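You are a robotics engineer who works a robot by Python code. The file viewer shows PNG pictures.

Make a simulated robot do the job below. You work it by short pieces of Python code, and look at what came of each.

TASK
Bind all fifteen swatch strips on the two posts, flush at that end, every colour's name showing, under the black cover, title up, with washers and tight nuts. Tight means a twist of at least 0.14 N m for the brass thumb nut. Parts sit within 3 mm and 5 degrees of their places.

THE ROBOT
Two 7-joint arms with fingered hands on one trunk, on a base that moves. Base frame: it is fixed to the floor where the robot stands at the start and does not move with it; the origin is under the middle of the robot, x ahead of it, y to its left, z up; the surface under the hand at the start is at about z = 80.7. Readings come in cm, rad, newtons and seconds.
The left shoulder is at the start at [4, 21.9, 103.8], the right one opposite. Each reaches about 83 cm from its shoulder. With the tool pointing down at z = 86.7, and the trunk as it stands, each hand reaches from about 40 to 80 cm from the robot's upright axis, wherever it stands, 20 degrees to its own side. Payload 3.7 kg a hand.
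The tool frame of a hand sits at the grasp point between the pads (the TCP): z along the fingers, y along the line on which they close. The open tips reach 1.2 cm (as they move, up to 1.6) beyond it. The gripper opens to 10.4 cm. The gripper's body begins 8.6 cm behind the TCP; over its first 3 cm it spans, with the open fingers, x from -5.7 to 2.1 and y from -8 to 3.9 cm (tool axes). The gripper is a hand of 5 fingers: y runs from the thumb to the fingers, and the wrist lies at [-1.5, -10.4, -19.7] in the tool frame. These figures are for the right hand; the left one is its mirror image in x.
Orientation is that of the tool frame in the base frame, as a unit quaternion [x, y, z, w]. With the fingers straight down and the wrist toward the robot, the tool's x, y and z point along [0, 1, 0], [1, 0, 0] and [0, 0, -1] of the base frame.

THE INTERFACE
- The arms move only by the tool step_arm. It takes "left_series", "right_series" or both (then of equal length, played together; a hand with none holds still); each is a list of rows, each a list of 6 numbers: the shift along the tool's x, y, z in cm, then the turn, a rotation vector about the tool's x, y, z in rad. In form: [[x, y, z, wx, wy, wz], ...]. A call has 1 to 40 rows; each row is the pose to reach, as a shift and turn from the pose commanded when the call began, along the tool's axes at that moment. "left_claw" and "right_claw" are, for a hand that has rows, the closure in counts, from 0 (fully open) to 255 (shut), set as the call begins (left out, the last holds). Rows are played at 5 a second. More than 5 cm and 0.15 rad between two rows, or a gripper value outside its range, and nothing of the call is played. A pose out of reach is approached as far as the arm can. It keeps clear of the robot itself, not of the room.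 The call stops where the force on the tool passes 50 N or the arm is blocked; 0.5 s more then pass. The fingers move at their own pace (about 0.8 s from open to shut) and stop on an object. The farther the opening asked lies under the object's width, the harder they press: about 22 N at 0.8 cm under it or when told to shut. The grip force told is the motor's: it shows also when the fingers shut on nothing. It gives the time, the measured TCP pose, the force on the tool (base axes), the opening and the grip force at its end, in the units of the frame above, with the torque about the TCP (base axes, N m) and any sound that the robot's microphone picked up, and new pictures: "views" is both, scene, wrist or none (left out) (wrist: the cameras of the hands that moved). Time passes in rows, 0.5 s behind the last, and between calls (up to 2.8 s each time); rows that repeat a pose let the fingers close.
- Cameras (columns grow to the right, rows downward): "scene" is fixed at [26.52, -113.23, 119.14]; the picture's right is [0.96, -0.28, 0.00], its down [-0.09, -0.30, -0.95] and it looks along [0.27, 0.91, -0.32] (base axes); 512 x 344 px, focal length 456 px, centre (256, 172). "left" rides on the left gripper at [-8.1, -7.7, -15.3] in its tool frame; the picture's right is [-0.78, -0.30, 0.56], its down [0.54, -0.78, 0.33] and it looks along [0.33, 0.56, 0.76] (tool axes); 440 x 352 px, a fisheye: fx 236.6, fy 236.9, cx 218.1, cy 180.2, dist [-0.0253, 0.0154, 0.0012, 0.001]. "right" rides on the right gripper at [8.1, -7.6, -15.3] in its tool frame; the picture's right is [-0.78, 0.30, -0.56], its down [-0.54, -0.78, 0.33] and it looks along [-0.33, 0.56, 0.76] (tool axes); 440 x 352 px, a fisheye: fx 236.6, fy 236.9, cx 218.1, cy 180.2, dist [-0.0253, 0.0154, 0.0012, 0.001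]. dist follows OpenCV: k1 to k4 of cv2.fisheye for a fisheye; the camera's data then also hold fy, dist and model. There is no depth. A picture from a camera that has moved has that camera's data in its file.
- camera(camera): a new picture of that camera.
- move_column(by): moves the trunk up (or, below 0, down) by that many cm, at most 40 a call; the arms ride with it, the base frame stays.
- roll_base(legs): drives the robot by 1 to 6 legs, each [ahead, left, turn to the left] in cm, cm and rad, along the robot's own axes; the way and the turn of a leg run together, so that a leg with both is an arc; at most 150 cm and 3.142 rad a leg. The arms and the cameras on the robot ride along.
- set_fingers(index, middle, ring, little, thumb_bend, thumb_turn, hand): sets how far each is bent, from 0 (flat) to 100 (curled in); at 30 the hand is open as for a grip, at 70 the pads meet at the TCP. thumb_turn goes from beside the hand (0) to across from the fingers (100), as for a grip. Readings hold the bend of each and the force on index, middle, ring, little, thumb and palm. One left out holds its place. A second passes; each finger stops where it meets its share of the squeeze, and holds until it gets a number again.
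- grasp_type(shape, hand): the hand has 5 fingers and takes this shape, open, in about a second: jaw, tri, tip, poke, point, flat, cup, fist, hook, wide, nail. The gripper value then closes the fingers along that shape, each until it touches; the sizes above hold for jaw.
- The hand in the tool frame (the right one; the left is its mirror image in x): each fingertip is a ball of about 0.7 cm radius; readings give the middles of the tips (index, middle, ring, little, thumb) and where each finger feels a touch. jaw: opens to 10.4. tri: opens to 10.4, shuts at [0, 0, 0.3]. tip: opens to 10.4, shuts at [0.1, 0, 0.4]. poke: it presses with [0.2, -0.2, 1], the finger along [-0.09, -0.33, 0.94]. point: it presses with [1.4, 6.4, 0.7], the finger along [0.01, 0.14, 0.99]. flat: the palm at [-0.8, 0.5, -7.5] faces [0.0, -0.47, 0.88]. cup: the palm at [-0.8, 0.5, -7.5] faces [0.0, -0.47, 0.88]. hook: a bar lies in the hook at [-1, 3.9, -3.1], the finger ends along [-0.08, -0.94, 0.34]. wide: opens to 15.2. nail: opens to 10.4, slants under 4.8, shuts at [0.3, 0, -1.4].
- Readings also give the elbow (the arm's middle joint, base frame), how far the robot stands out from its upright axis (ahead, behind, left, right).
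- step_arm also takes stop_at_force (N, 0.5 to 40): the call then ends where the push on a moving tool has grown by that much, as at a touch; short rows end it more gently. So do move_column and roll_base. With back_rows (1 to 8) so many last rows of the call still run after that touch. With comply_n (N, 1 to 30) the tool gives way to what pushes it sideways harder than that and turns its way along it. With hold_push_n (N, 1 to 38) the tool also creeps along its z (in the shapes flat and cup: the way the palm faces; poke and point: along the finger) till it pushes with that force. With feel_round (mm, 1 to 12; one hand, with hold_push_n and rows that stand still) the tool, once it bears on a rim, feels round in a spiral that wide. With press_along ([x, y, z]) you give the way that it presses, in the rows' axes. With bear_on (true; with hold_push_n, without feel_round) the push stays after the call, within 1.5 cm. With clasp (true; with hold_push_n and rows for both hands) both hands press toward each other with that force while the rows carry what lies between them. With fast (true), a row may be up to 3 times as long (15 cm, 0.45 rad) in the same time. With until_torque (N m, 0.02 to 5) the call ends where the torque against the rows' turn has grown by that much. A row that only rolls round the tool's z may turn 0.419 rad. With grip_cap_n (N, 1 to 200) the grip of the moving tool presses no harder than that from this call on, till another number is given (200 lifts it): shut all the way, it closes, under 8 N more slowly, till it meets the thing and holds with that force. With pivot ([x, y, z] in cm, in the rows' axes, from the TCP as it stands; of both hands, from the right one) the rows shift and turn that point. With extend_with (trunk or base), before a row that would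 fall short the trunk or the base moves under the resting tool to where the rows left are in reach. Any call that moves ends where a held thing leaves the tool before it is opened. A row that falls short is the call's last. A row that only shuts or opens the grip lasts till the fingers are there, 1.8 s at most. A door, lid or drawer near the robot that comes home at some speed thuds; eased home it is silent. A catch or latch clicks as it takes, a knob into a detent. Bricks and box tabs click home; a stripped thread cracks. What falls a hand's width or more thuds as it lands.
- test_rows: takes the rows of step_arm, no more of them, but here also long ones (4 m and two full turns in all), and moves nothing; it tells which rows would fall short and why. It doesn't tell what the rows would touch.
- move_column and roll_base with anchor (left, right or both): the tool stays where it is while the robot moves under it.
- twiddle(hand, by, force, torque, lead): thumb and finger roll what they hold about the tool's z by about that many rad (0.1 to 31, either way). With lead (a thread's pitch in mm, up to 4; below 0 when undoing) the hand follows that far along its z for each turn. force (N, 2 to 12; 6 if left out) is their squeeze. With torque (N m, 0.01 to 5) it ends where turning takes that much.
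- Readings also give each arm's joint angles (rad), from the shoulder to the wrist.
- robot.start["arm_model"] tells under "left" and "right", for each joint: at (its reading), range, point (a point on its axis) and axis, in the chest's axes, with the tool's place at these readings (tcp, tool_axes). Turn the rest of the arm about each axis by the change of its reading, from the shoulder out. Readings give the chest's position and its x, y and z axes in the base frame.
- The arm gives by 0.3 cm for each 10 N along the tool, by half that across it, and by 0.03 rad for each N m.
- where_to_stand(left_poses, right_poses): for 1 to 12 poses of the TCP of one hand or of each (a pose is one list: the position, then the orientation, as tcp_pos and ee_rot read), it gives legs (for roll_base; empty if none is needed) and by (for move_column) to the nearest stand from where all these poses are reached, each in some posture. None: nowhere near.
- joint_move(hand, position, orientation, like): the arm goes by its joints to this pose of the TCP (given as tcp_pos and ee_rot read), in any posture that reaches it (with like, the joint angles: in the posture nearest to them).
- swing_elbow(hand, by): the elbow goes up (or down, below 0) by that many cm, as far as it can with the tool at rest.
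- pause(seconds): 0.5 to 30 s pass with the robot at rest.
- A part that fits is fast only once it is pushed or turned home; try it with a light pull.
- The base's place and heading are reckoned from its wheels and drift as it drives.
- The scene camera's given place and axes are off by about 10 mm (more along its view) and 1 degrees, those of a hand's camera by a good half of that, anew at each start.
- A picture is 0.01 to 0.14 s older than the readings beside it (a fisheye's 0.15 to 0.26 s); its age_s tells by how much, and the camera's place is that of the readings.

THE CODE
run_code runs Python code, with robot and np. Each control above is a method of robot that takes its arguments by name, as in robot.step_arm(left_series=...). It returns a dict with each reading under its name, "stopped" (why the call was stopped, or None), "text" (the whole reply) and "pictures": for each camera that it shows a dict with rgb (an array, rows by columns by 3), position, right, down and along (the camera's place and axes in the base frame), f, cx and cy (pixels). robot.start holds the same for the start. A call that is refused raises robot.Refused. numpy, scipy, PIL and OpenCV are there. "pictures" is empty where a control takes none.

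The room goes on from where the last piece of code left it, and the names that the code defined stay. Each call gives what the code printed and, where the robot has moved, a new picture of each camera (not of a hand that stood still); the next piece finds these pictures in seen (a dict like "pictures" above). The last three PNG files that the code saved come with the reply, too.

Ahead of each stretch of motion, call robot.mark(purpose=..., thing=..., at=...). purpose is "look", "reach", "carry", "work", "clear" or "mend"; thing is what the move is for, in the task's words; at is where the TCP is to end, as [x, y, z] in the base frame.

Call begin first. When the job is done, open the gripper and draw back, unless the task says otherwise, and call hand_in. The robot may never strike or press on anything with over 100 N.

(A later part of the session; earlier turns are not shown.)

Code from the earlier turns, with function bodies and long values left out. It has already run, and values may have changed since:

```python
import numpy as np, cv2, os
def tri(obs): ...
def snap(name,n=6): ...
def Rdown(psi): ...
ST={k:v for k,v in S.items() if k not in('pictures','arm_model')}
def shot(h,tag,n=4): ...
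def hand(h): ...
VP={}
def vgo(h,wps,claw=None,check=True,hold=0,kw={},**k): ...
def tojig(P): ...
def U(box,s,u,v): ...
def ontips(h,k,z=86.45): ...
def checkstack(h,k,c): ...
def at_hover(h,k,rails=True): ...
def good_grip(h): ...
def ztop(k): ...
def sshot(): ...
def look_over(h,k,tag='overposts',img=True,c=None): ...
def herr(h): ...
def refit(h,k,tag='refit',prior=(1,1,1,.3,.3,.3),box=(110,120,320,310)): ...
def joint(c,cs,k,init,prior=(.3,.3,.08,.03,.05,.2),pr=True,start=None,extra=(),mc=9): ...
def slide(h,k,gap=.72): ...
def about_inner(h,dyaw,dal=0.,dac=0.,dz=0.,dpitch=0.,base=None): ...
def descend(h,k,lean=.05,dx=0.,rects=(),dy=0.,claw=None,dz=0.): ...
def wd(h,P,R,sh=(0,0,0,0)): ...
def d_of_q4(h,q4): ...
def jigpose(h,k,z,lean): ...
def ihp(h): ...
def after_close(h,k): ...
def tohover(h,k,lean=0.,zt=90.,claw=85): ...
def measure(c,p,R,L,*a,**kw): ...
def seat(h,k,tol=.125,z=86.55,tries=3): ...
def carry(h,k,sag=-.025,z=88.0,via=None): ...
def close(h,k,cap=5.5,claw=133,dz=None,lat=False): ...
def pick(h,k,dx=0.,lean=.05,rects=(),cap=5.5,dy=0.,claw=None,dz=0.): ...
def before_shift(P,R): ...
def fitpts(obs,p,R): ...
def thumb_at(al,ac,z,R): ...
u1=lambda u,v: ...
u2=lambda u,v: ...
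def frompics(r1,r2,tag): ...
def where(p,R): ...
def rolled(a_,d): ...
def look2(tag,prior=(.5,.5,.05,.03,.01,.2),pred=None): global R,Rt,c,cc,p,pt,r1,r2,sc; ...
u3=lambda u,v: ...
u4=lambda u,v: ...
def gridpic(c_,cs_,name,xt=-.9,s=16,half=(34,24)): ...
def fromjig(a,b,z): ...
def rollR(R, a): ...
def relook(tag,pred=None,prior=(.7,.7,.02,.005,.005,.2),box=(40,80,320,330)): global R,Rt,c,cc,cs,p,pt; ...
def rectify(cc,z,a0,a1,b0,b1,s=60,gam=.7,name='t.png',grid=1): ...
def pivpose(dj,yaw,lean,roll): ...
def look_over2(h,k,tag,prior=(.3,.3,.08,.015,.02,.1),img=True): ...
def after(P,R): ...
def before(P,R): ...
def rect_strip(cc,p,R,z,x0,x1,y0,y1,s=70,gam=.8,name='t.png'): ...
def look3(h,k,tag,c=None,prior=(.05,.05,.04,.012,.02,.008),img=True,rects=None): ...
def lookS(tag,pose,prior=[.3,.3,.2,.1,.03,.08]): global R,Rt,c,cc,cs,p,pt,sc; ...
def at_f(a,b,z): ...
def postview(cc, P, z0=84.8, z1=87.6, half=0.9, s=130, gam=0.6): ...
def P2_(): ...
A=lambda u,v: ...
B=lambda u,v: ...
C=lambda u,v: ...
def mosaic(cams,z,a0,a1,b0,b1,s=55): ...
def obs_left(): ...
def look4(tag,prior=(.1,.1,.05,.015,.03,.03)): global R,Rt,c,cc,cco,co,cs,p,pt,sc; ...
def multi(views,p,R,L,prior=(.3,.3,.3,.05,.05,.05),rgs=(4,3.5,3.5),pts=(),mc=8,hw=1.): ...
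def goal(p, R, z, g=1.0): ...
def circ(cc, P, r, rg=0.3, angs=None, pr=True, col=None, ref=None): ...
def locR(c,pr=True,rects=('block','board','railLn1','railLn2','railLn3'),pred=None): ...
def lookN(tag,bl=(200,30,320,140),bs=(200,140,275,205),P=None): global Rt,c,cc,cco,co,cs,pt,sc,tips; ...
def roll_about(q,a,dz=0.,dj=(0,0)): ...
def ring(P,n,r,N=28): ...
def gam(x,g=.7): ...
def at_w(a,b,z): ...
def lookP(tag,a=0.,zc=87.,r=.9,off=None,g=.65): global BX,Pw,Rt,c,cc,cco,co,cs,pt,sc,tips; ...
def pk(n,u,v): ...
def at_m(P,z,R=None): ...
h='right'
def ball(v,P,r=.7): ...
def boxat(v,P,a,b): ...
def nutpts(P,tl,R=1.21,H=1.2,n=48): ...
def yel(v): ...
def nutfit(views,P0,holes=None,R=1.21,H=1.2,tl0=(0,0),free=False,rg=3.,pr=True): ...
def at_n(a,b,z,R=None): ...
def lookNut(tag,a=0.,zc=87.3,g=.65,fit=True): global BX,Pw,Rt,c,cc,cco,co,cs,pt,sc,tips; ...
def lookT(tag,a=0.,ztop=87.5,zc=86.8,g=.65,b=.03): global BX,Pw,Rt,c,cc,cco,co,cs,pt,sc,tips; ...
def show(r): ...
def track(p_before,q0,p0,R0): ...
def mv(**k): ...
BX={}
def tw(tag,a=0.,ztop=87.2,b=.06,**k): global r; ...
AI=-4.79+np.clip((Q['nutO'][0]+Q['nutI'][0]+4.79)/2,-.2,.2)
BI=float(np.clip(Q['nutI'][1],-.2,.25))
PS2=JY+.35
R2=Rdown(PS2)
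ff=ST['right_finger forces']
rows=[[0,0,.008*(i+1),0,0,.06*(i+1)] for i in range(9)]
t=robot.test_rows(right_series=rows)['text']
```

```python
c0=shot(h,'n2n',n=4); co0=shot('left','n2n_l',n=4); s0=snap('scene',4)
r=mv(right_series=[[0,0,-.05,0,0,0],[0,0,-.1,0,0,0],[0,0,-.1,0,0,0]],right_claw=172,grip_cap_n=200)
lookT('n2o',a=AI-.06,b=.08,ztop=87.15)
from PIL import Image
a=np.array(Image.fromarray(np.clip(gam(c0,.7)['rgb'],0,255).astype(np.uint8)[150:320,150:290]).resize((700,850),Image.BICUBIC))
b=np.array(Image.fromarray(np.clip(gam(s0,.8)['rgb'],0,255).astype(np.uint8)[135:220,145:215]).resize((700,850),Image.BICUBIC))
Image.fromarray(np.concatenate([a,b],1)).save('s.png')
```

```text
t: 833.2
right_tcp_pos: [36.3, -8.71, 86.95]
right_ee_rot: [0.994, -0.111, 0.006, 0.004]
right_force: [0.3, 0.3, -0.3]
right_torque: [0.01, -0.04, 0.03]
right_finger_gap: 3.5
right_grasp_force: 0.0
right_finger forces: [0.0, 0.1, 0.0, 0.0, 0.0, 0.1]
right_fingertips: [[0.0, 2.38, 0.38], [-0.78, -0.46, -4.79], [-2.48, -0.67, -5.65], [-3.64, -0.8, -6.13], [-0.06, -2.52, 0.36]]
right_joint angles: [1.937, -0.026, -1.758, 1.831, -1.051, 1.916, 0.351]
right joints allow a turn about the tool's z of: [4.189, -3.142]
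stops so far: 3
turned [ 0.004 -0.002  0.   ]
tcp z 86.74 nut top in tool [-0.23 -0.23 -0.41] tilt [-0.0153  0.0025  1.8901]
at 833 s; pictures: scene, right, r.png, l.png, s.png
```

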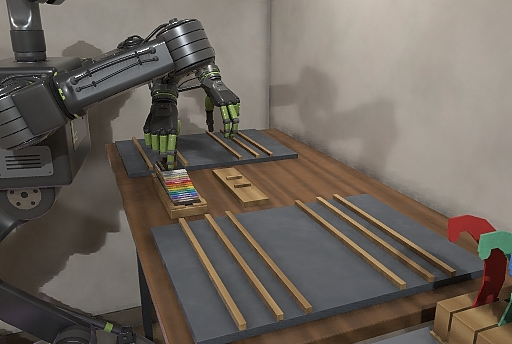

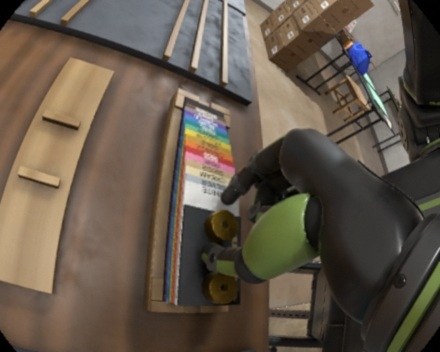

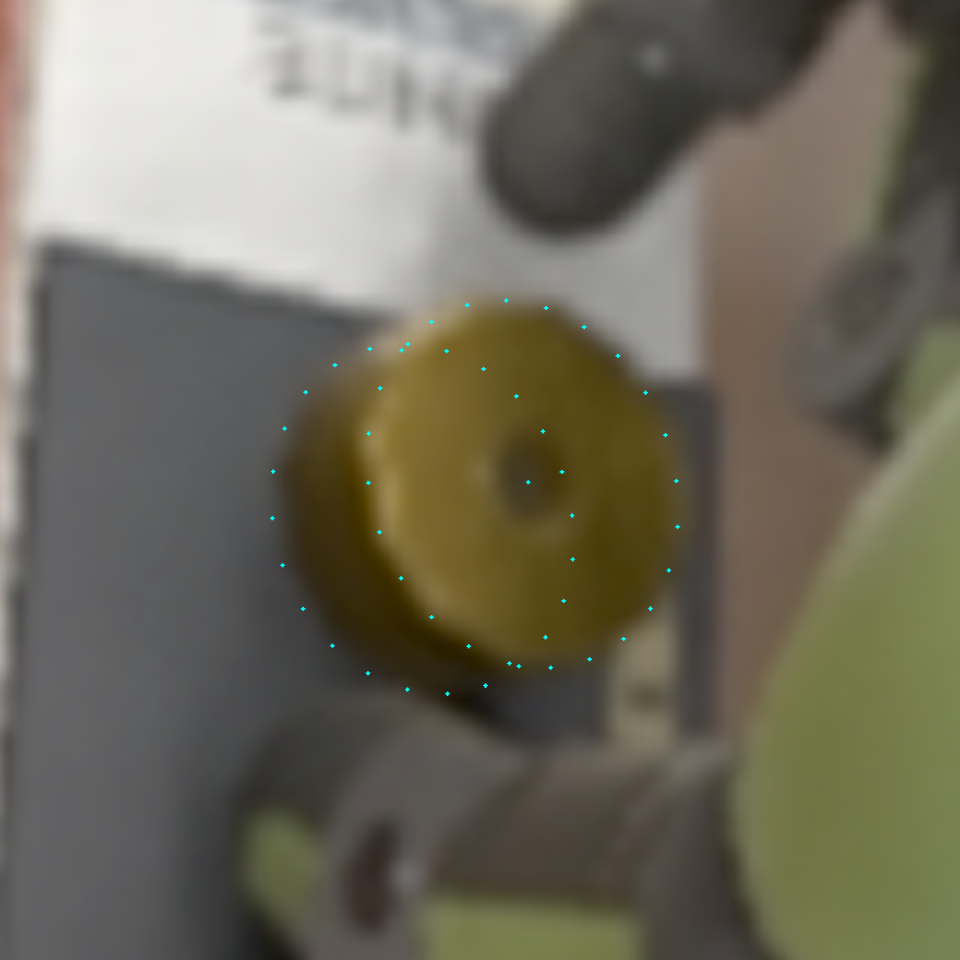

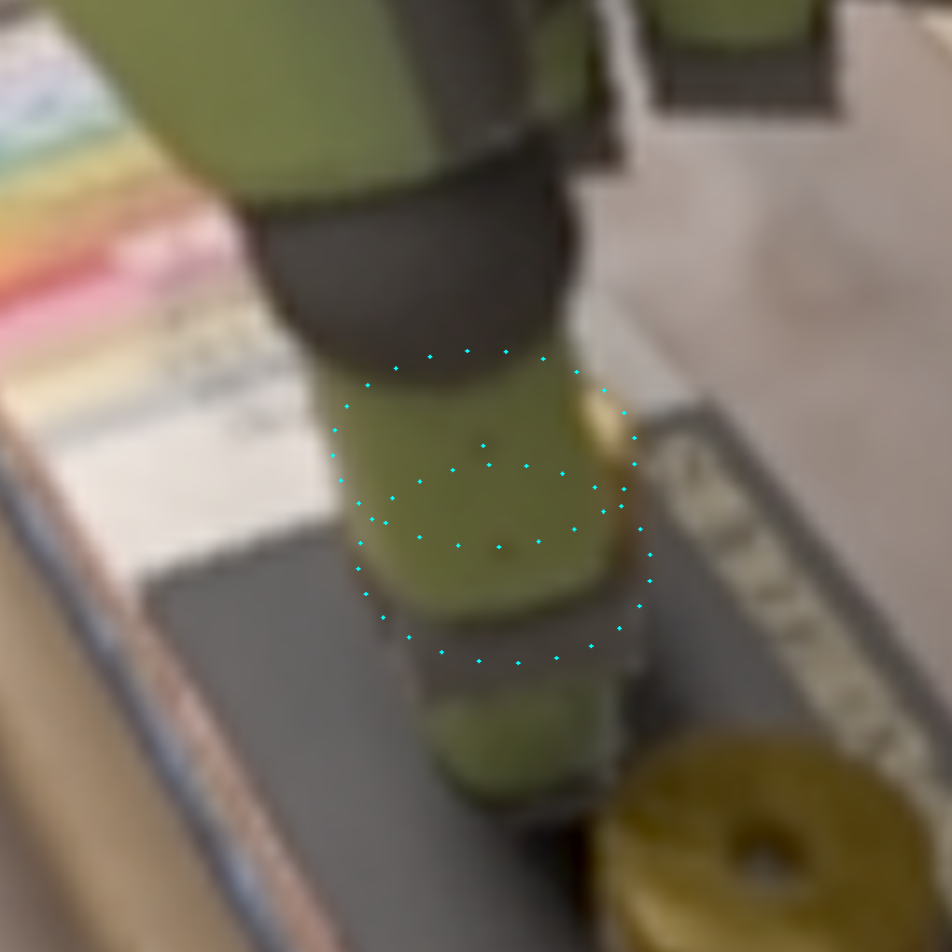

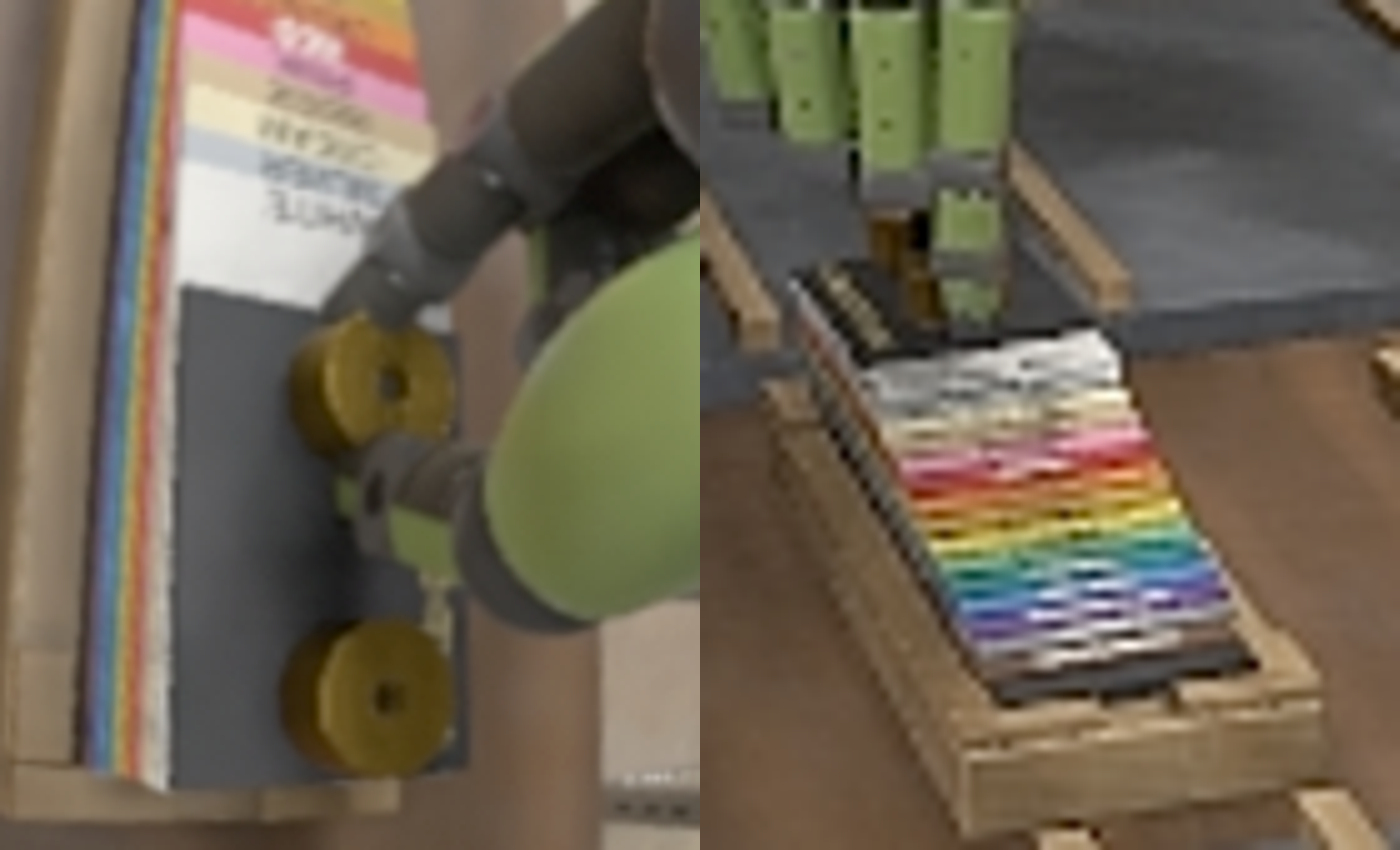

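```python
pt,Rt=VP[h]; psi_now=np.arctan2(Rt[1,1],Rt[0,1]); print(psi_now)
AI2,BI2=-4.66,.08
robot.mark(purpose='mend',thing='second brass thumb nut',at=[float(x) for x in fromjig(AI2,BI2,86.8)])
off=np.array([.14,-.04,0])
r=vgo(h,[(pt+[0,0,1.5],Rdown(psi_now+.05)),(fromjig(AI2,BI2,88.8),Rdown(psi_now+.9)),(fromjig(AI2,BI2,88.6)-R2@off,Rdown(PS2-.3)),(fromjig(AI2,BI2,87.7)-R2@off,R2)],hold=3); hand(h)
lookT('n2p',a=AI2,ztop=87.2,b=BI2)
```

```text
-1.7941904363435208
right t 837.9 p [36.18 -8.51 87.96] psi 0.4419 tilt [ 0.002 -0.004] F [-0.2, 0.9, 0.1] gap 3.49 grip 0.0 q [ 2.    0.49 -1.72  2.51 -1.97  1.26 -1.53] chest z 102.99
{'tcp_pos': [36.18, -8.51, 87.96], 'force': [-0.2, 0.9, 0.1], 'finger_gap': 3.49, 'grasp_force': 0.0, 'bend': [56.0, 93.0, 95.0, 96.0, 58.0, 100.0], 'finger forces': [0.0, 0.1, 0.1, 0.0, 0.0, 0.0], 'fingertips': [[0.0, 2.38, 0.38], [-0.82, -0.43, -4.69], [-2.48, -0.67, -5.65], [-3.64, -0.8, -6.13], [-0.06, -2.52, 0.36]]}
tcp z 87.81 nut top in tool [-0.05 -0.12  0.6 ] tilt [-0.003   0.0039 -0.3459]
at 838 s; pictures: scene, right, r.png, l.png, s.png
```

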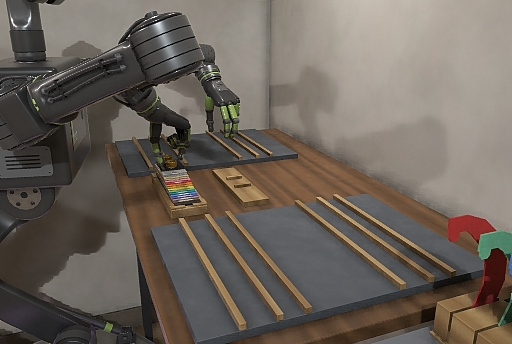

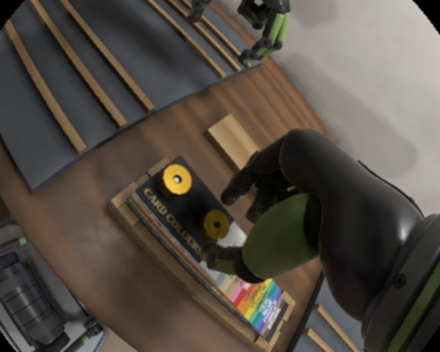

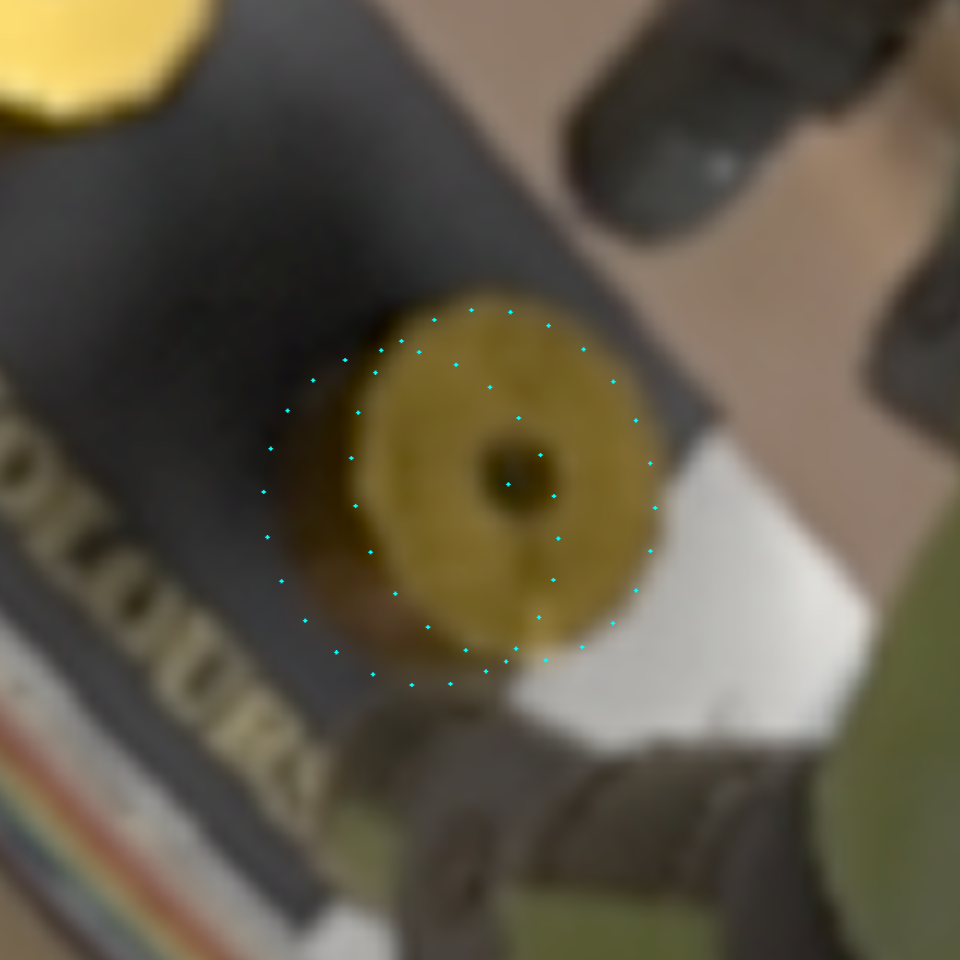

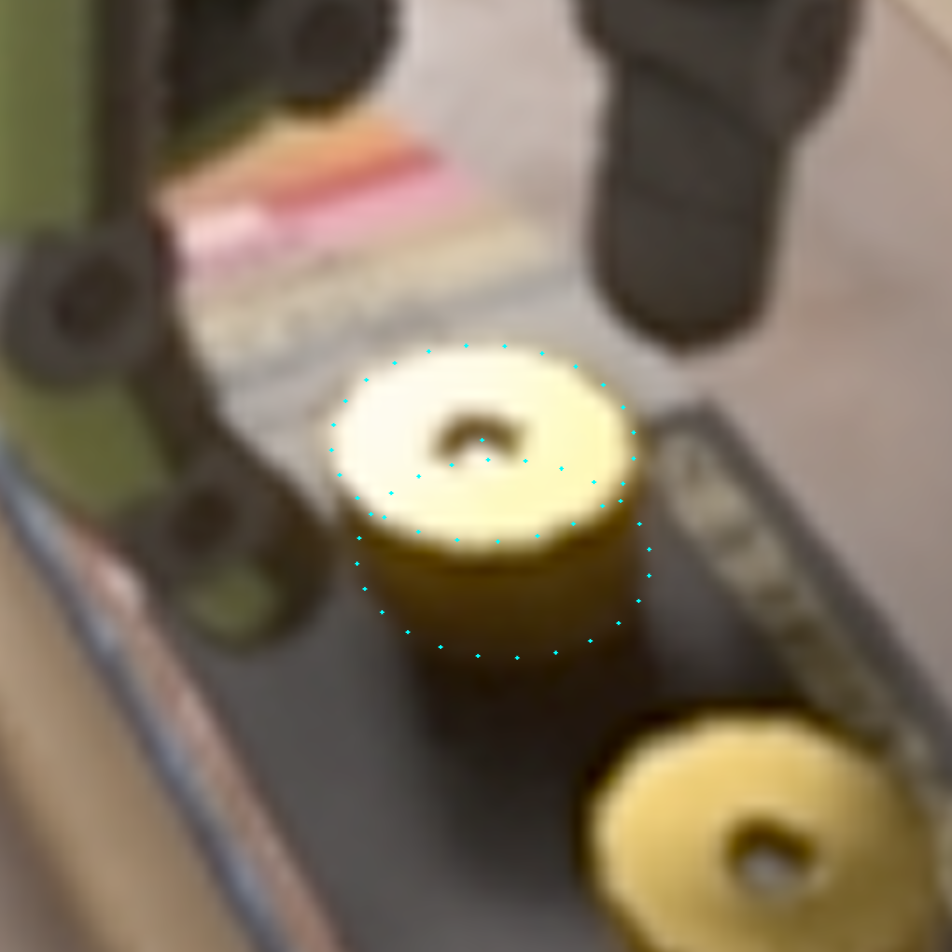

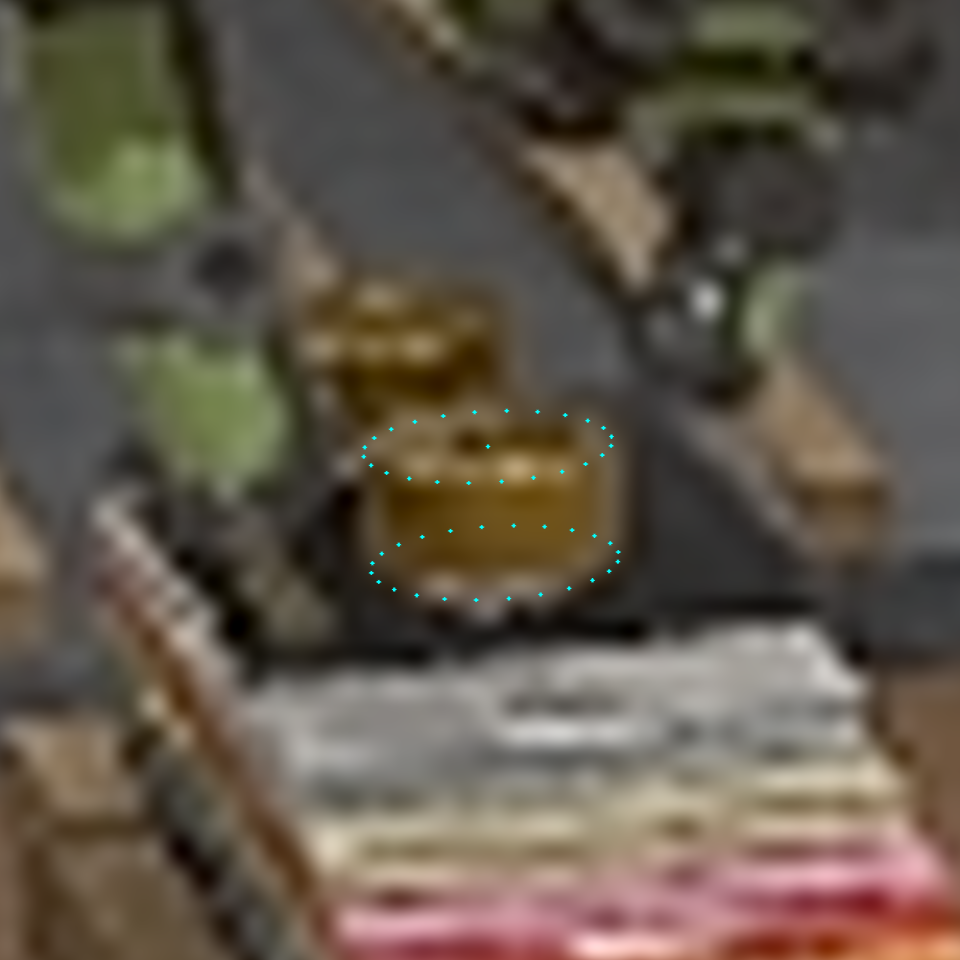

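```python
P0,res=tri([pk('r',518,476),pk('l',480,440)]); nt=Rt.T@(P0-pt); print(np.round(tojig(P0),2),res,np.round(nt,2))
lat=np.array([nt[0]-.14,nt[1]+.04,0]); print(lat); rows=[]
for z in (.3,.62,.85,1.,1.1,1.2,1.3,1.4):
    rows.append([float(x) for x in np.r_[lat*min(1,z/.62)+[0,0,z],0,0,0]])
last=np.array(rows[-1]); rows+=[[float(x) for x in last-[0,0,.06,0,0,0]]]*2
r=mv(right_series=rows,stop_at_force=1.5,back_rows=2)
r=mv(right_series=[[0,0,0,0,0,0]]*2,right_claw=255,grip_cap_n=19)
ff=ST['right_finger forces']; tp=np.array(ST['right_fingertips'])[[0,4]]
if min(ff[0],ff[4])>5 and abs(tp[:,0]).max()<.3 and np.linalg.norm(ST['right_force'])<3.5:
    robot.mark(purpose='work',thing='second brass thumb nut',at=[float(x) for x in fromjig(AI2,BI2,86.8)])
    rows=[[0,0,.008*(i+1),0,0,.045*(i+1)] for i in range(8)]
    r=mv(right_series=rows,until_torque=.2,stop_at_force=6,pivot=[.06,-.04,0])
    tp=np.array(ST['right_fingertips'])[[0,4]]
    if abs(tp[:,0]).max()>.55 or ST['right_torque'][2]>.17:
        r=mv(right_series=[[0,0,0,0,0,0],[0,0,-.1,0,0,0]],right_claw=170,grip_cap_n=200)
```

```text
[-4.64  0.04 87.25] [array([-0.4, -0. ]), array([-0.2, -0.2])] [-0.04 -0.07  0.55]
[-0.18102839 -0.03140562  0.        ]
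t: 840.4
right_tcp_pos: [36.39, -8.61, 86.87]
right_ee_rot: [0.535, 0.845, 0.002, 0.001]
right_force: [-0.5, -0.8, 0.8]
right_torque: [-0.02, -0.02, 0.01]
right_finger_gap: 3.45
right_grasp_force: 0.0
right_finger forces: [0.0, 0.0, 0.1, 0.0, 0.4, 0.0]
right_fingertips: [[0.0, 2.38, 0.38], [-0.82, -0.43, -4.69], [-2.41, -0.72, -5.5], [-3.64, -0.8, -6.13], [-0.06, -2.52, 0.36]]
right_touch: [-, -, -, -, [0.39, -2.86, 1.24]]
right_joint angles: [1.977, 0.492, -1.747, 2.513, -2.018, 1.265, -1.518]
right joints allow a turn about the tool's z of: [6.283, -0.873]
a touch in row 7; it went on from row 9
stops so far: 3
turned [0. 0. 0.]
t: 842.2
right_tcp_pos: [36.42, -8.59, 86.86]
right_ee_rot: [0.533, 0.846, 0.001, 0.001]
right_force: [-0.8, 1.1, 0.2]
right_mean force: [0.02, -0.27, 0.31]
right_torque: [-0.01, 0.01, -0.01]
right_finger_gap: 1.81
right_grasp_force: 18.9
right_finger forces: [16.1, 0.1, 0.0, 0.0, 16.7, 0.1]
right_fingertips: [[0.23, 1.52, 0.33], [-0.81, -0.36, -5.56], [-2.5, -0.7, -6.3], [-3.58, -0.82, -6.8], [-0.1, -1.63, 0.28]]
right_touch: [[0.19, 1.13, 0.4], -, -, -, [-0.11, -1.22, 0.23]]
right_joint angles: [1.977, 0.492, -1.747, 2.512, -2.014, 1.262, -1.527]
right joints allow a turn about the tool's z of: [6.283, -0.873]
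stops so far: 3
turned [ 0.002 -0.001 -0.004]
STOPPED: stopped in row 7 (right hand): the torque grew by the amount asked; the commanded pose is now the measured one
t: 844.9
right_tcp_pos: [36.28, -8.64, 86.82]
right_ee_rot: [0.633, 0.774, 0.001, 0.001]
right_force: [2.0, -0.3, -0.1]
right_torque: [-0.01, -0.02, 0.23]
right_finger_gap: 1.78
right_grasp_force: 19.2
right_finger forces: [19.6, 0.0, 0.1, 0.0, 18.9, 0.0]
right_fingertips: [[0.05, 1.47, 0.31], [-0.86, -0.17, -5.88], [-2.43, -0.4, -6.61], [-3.65, -0.58, -7.01], [-0.13, -1.49, 0.21]]
right_touch: [[-0.03, 1.23, 0.31], -, -, -, [-0.03, -1.33, 0.21]]
right_joint angles: [1.991, 0.374, -1.728, 2.501, -1.97, 1.442, -1.23]
right joints allow a turn about the tool's z of: [5.411, -1.047]
stops so far: 3
stopped in row 7 (right hand): the torque grew by the amount asked; the commanded pose is now the measured one
turned [ 0.    -0.     0.247]
t: 846.4
right_tcp_pos: [36.36, -8.7, 87.05]
right_ee_rot: [0.637, 0.771, 0.001, 0.001]
right_force: [-0.4, 0.6, -0.3]
right_torque: [-0.01, -0.01, 0.0]
right_finger_gap: 3.65
right_grasp_force: 0.2
right_finger forces: [0.0, 0.0, 0.0, 0.0, 0.0, 0.1]
right_fingertips: [[0.02, 2.49, 0.39], [-0.85, -0.43, -4.89], [-2.51, -0.68, -5.54], [-3.62, -0.82, -6.21], [-0.08, -2.45, 0.35]]
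right_joint angles: [1.993, 0.37, -1.724, 2.498, -1.962, 1.447, -1.225]
right joints allow a turn about the tool's z of: [5.411, -1.047]
stops so far: 3
turned [ 0.   -0.    0.01]
at 846 s; pictures: scene, right
```

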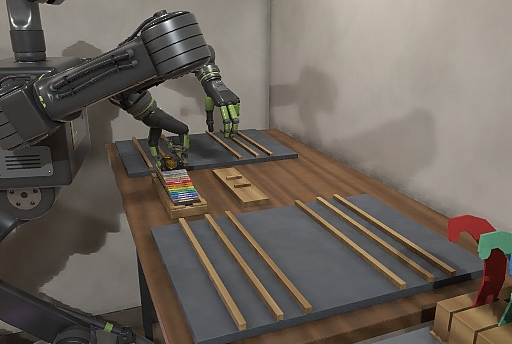

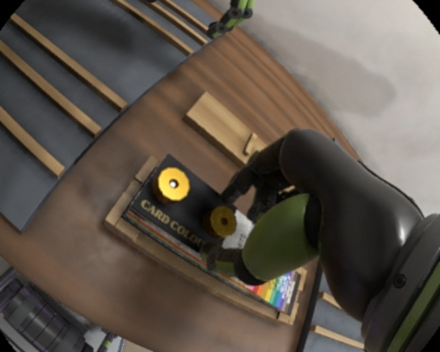

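```python
pt,Rt=VP[h]; AO,BO=-4.64+4.79,.06
robot.mark(purpose='reach',thing='first brass thumb nut',at=[float(x) for x in fromjig(AO,BO,86.8)])
r=vgo(h,[(pt+[0,0,1.5],Rt),(fromjig(-2.2,BO,88.9),Rdown(PS2-.12)),(fromjig(AO,BO,88.5)-R2@off,R2),(fromjig(AO,BO,87.7)-R2@off,R2)],hold=3); hand(h)
lookT('n1p',a=AO,ztop=87.2,b=BO)
```

```text
right t 848.1 p [35.7  -3.78 87.71] psi 0.4491 tilt [ 0.002 -0.001] F [0.3, 0.1, 0.8] gap 3.65 grip 0.1 q [ 1.97  0.3  -1.68  2.42 -1.97  1.33 -1.44] chest z 102.99
{'tcp_pos': [35.7, -3.78, 87.71], 'force': [0.3, 0.1, 0.8], 'finger_gap': 3.65, 'grasp_force': 0.1, 'bend': [56.0, 93.0, 95.0, 96.0, 55.0, 100.0], 'finger forces': [0.0, 0.1, 0.1, 0.0, 0.1, 0.0], 'fingertips': [[0.02, 2.49, 0.39], [-0.93, -0.39, -4.72], [-2.51, -0.68, -5.54], [-3.62, -0.82, -6.21], [-0.08, -2.45, 0.35]]}
tcp z 87.59 nut top in tool [0.13 0.02 0.39] tilt [-0.0009  0.002  -0.3533]
at 848 s; pictures: scene, right, r.png, l.png, s.png
```

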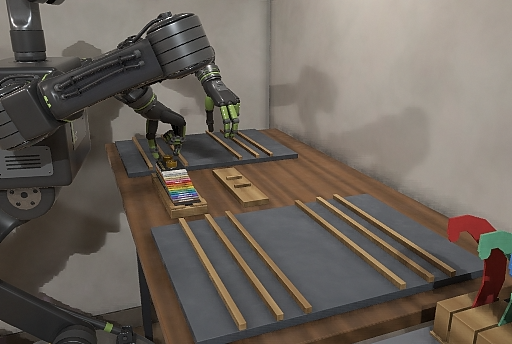

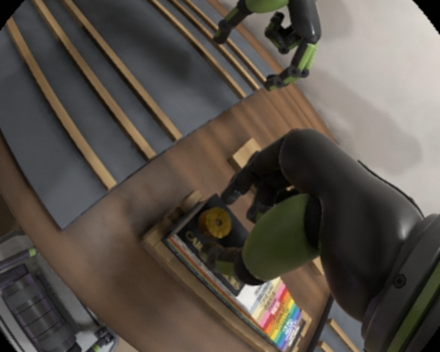

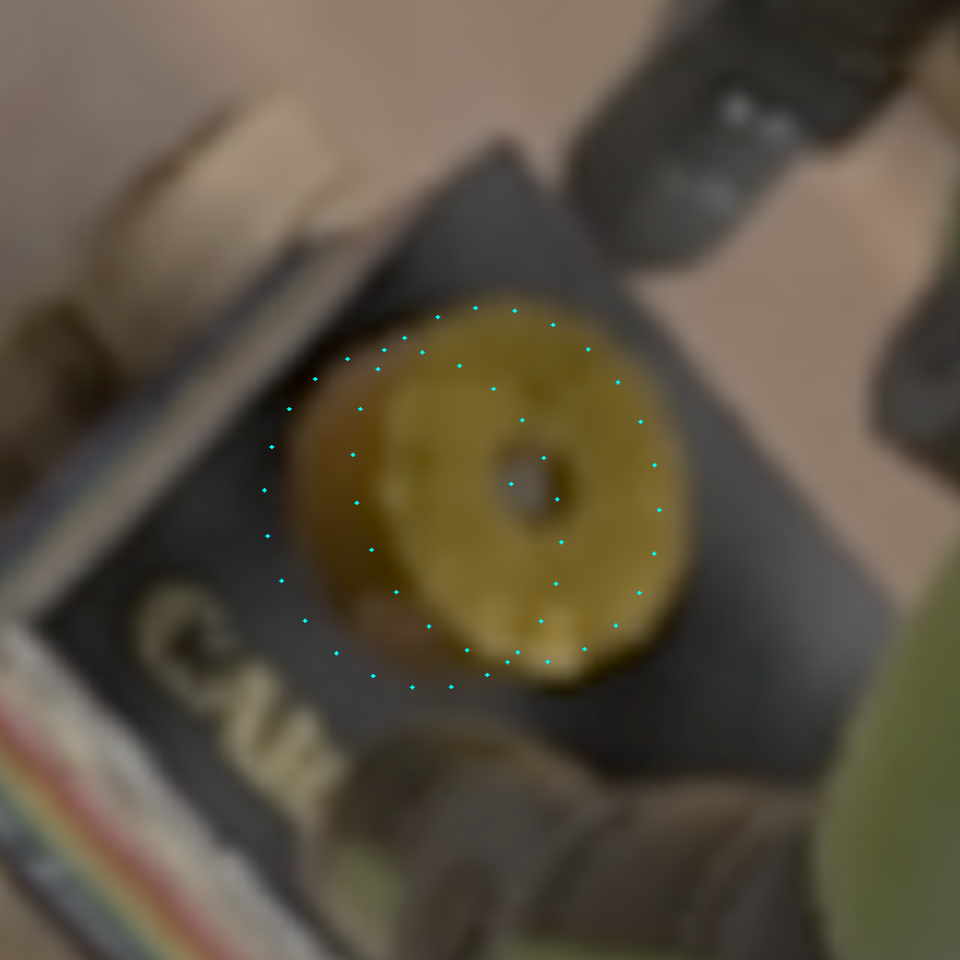

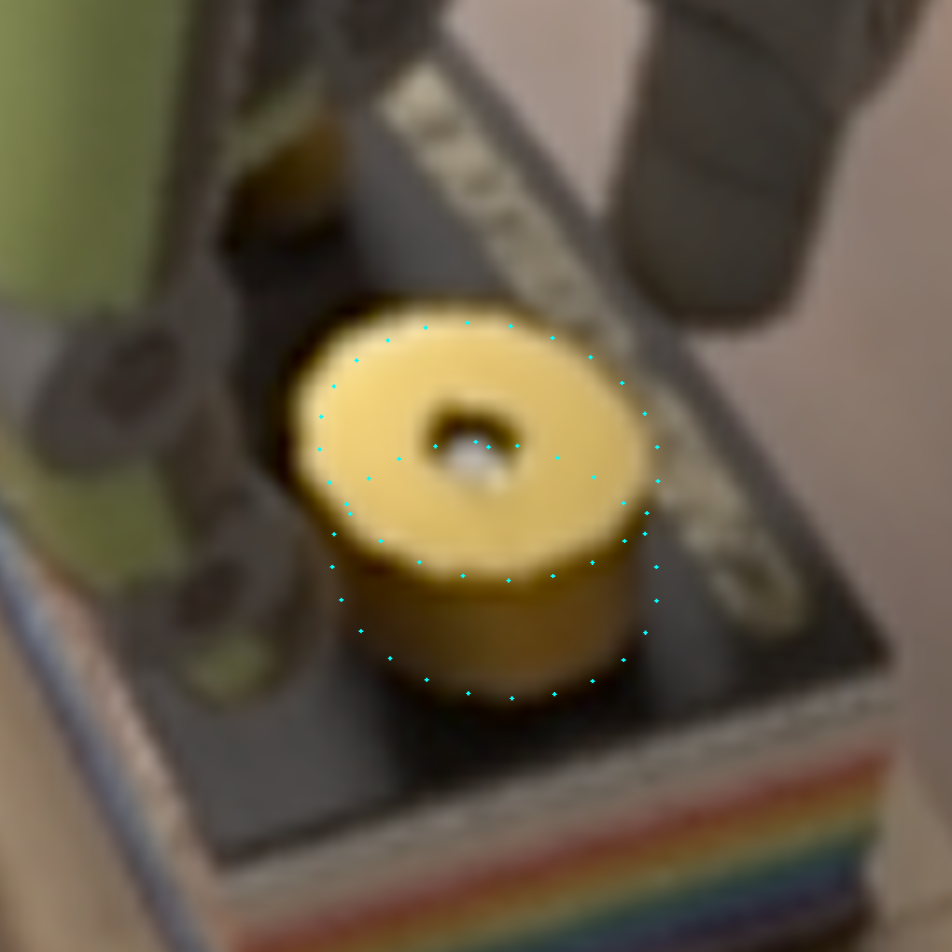

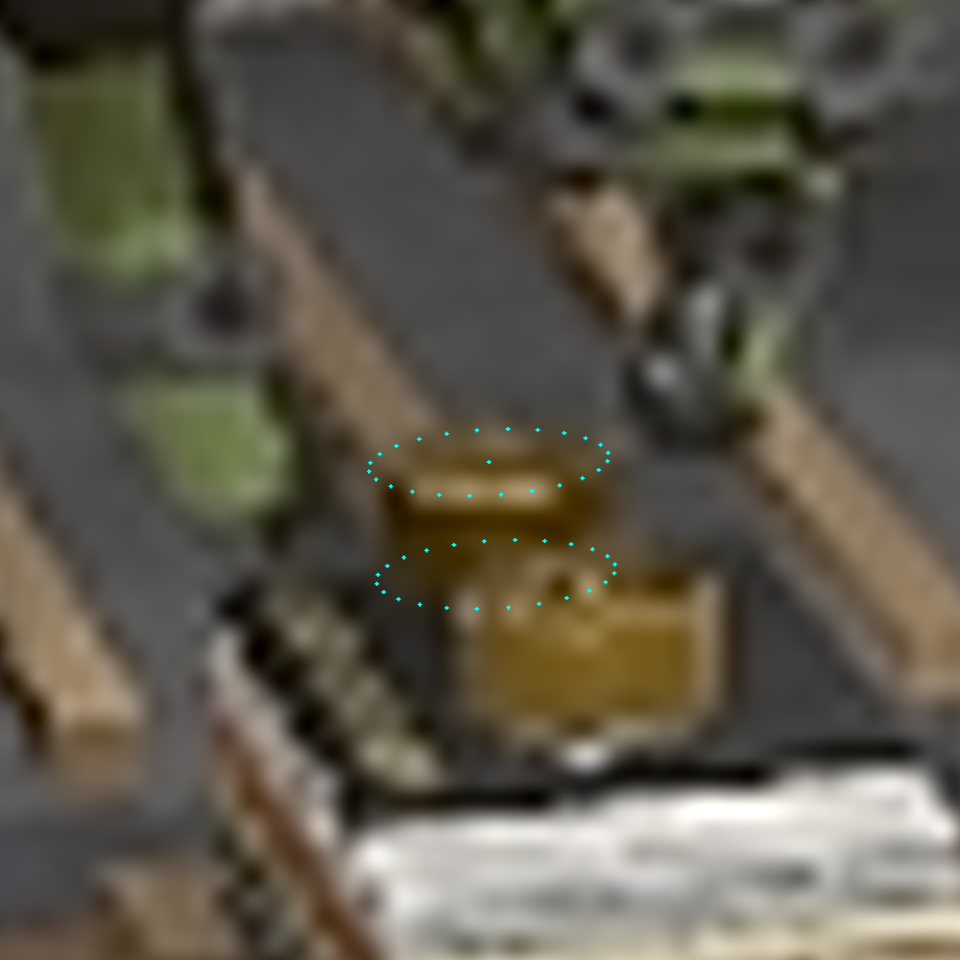

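```python
P0,res=tri([pk('r',536,486),pk('l',473,443)]); nt=Rt.T@(P0-pt); print(np.round(tojig(P0),2),res,np.round(nt,2))
lat=np.array([nt[0]-.14,nt[1]+.04,0]); print(lat); rows=[]
robot.mark(purpose='work',thing='first brass thumb nut',at=[float(x) for x in fromjig(AO,BO,86.8)])
for z in (.3,.6,.78,.9,1.,1.1,1.2):
    rows.append([float(x) for x in np.r_[lat*min(1,z/.6)+[0,0,z],0,0,0]])
last=np.array(rows[-1]); rows+=[[float(x) for x in last-[0,0,.06,0,0,0]]]*2
r=mv(right_series=rows,stop_at_force=1.5,back_rows=2)
r=mv(right_series=[[0,0,0,0,0,0]]*2,right_claw=255,grip_cap_n=19)
ff=ST['right_finger forces']; tp=np.array(ST['right_fingertips'])[[0,4]]
if min(ff[0],ff[4])>5 and abs(tp[:,0]).max()<.3 and np.linalg.norm(ST['right_force'])<3.5:
    rows=[[0,0,.008*(i+1),0,0,.045*(i+1)] for i in range(7)]
    r=mv(right_series=rows,until_torque=.19,stop_at_force=6,pivot=[.06,-.04,0])
    tp=np.array(ST['right_fingertips'])[[0,4]]
    if abs(tp[:,0]).max()>.55 or ST['right_torque'][2]>.17:
        r=mv(right_series=[[0,0,0,0,0,0],[0,0,-.1,0,0,0]],right_claw=165,grip_cap_n=200)
```

```text
[ 0.05 -0.04 87.21] [array([-0.5, -0.1]), array([-0.3, -0.3])] [-0.    0.08  0.38]
[-0.14251511  0.11860423  0.        ]
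STOPPED: stopped in row 9 (right hand): the held thing left the tool; the commanded pose is now the measured one
  >> stopped in row 9 (right hand): the held thing left the tool; the commanded pose is now the measured one
t: 851.1
right_tcp_pos: [35.81, -3.85, 86.9]
right_ee_rot: [0.532, 0.847, 0.001, 0.0]
right_force: [-0.5, 1.4, 0.9]
right_torque: [0.05, -0.01, -0.02]
right_finger_gap: 3.58
right_grasp_force: 0.1
right_finger forces: [0.7, 0.0, 0.0, 0.1, 0.2, 0.0]
right_fingertips: [[-0.02, 2.42, 0.43], [-0.93, -0.39, -4.72], [-2.48, -0.62, -5.51], [-3.62, -0.82, -6.21], [-0.02, -2.56, 0.32]]
right_touch: [[0.18, 2.63, 1.22], -, -, -, -]
right_joint angles: [1.953, 0.295, -1.698, 2.424, -2.005, 1.325, -1.431]
right joints allow a turn about the tool's z of: [6.109, -0.873]
a touch in row 7; it went on from row 8
stops so far: 3
stopped in row 9 (right hand): the held thing left the tool; the commanded pose is now the measured one
turned [0. 0. 0.]
t: 852.0
right_tcp_pos: [35.83, -3.86, 86.94]
right_ee_rot: [0.532, 0.847, 0.001, 0.002]
right_force: [0.5, 0.0, 3.7]
right_mean force: [0.06, 0.37, 1.33]
right_torque: [0.05, 0.01, 0.01]
right_finger_gap: 1.79
right_grasp_force: 10.4
right_finger forces: [3.3, 0.1, 0.1, 0.1, 1.5, 0.1]
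right_fingertips: [[-0.07, 1.64, 0.37], [-0.93, -0.39, -4.72], [-2.48, -0.62, -5.51], [-3.62, -0.82, -6.21], [-0.03, -1.77, 0.37]]
right_touch: [[0.35, 1.54, 0.99], -, -, -, [0.06, -1.69, 0.71]]
right_joint angles: [1.953, 0.295, -1.698, 2.424, -2.005, 1.326, -1.431]
right joints allow a turn about the tool's z of: [6.109, -0.873]
stops so far: 3
turned [-0.002 -0.003 -0.   ]
at 852 s; pictures: scene, right
```

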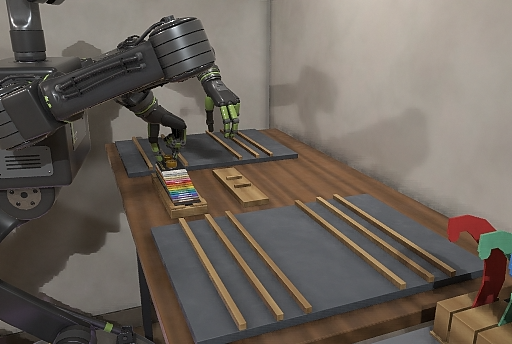

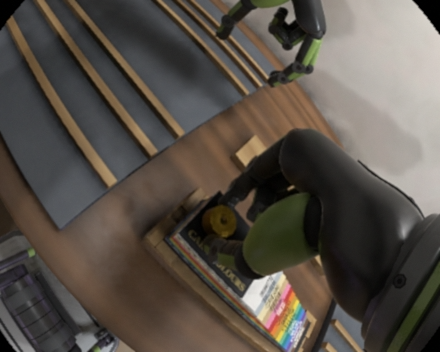

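```python
r=mv(right_series=[[0,0,-.05,0,0,0]]*2)
ff=ST['right_finger forces']; tp=np.array(ST['right_fingertips'])[[0,4]]
if min(ff[0],ff[4])>8 and abs(tp[:,0]).max()<.3 and np.linalg.norm(ST['right_force'])<3.5:
    rows=[[0,0,.004*(i+1),0,0,.045*(i+1)] for i in range(7)]
    r=mv(right_series=rows,until_torque=.19,stop_at_force=6,pivot=[.06,-.04,0])
    tp=np.array(ST['right_fingertips'])[[0,4]]
    if abs(tp[:,0]).max()>.55 or ST['right_torque'][2]>.17:
        r=mv(right_series=[[0,0,0,0,0,0],[0,0,-.1,0,0,0]],right_claw=165,grip_cap_n=200)
```

```text
t: 852.9
right_tcp_pos: [35.79, -3.87, 86.9]
right_ee_rot: [0.532, 0.847, 0.0, 0.001]
right_force: [-1.3, -1.4, -0.9]
right_torque: [0.01, -0.03, -0.04]
right_finger_gap: 1.33
right_grasp_force: 18.7
right_finger forces: [16.3, 0.0, 0.1, 0.0, 17.2, 0.0]
right_fingertips: [[0.13, 1.2, 0.31], [-0.96, -0.4, -5.49], [-2.48, -0.67, -6.23], [-3.57, -0.78, -6.83], [0.08, -1.29, 0.24]]
right_touch: [[0.14, 1.17, 0.29], -, -, -, [0.09, -1.13, 0.21]]
right_joint angles: [1.953, 0.293, -1.698, 2.424, -2.004, 1.326, -1.429]
right joints allow a turn about the tool's z of: [6.109, -0.873]
stops so far: 3
turned [ 0.003  0.001 -0.   ]
t: 854.6
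right_tcp_pos: [35.75, -3.82, 86.85]
right_ee_rot: [0.657, 0.754, 0.002, 0.0]
right_force: [0.5, 2.9, -0.1]
right_torque: [0.02, -0.04, 0.14]
right_finger_gap: 1.29
right_grasp_force: 19.2
right_finger forces: [18.7, 0.1, 0.1, 0.0, 17.7, 0.0]
right_fingertips: [[0.13, 1.2, 0.31], [-0.92, -0.31, -5.82], [-2.53, -0.46, -6.53], [-3.62, -0.59, -7.03], [-0.35, -1.25, 0.19]]
right_touch: [[0.11, 1.19, 0.35], -, -, -, [-0.33, -1.16, 0.21]]
right_joint angles: [1.974, 0.164, -1.681, 2.388, -1.922, 1.524, -1.1]
right joints allow a turn about the tool's z of: [5.76, -1.222]
stops so far: 3
turned [-0.002  0.004  0.312]
at 855 s; pictures: scene, right
```

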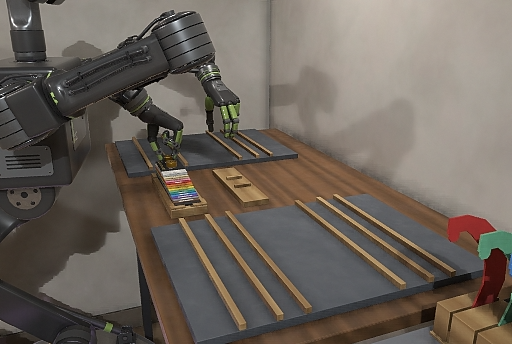

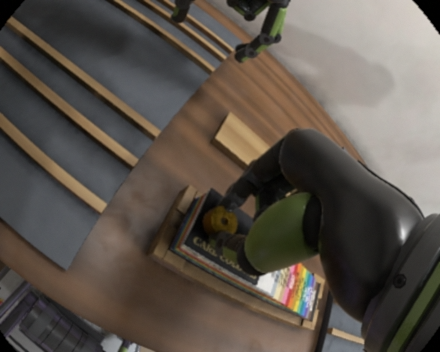

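```python
c0=shot(h,'n1q',n=6); co0=shot('left','n1q_l',n=6)
r=mv(right_series=[[0,0,0,0,0,0],[0,0,-.1,0,0,0],[0,0,-.1,0,0,0]],right_claw=172,grip_cap_n=200)
lookT('n1r',a=.05,ztop=87.2,b=0.)
b_=BX['r'][0]; bl2=BX['l'][0]
def crop(v,box,s): return np.array(Image.fromarray(np.clip(gam(v,.6)['rgb'],0,255).astype(np.uint8)[box[1]:box[3],box[0]:box[2]]).resize((s,s),Image.BICUBIC))
Image.fromarray(np.concatenate([crop(c0,b_,720),crop(co0,bl2,720)],1)).save('s.png')
```

```text
t: 856.2
right_tcp_pos: [35.87, -3.94, 86.95]
right_ee_rot: [0.657, 0.754, 0.001, 0.0]
right_force: [-0.2, 0.0, 0.5]
right_torque: [0.01, 0.0, 0.0]
right_finger_gap: 3.42
right_grasp_force: 0.1
right_finger forces: [0.0, 0.0, 0.0, 0.0, 0.0, 0.1]
right_fingertips: [[-0.01, 2.39, 0.43], [-0.96, -0.34, -4.84], [-2.44, -0.68, -5.61], [-3.73, -0.89, -6.18], [-0.05, -2.54, 0.29]]
right_joint angles: [1.977, 0.168, -1.677, 2.384, -1.915, 1.524, -1.107]
right joints allow a turn about the tool's z of: [5.76, -1.222]
stops so far: 3
turned [ 0.002 -0.001 -0.   ]
tcp z 86.77 nut top in tool [ 0.24 -0.1  -0.43] tilt [ 0.0003  0.0027 -0.0416]
at 856 s; pictures: scene, right, r.png, l.png, s.png
```

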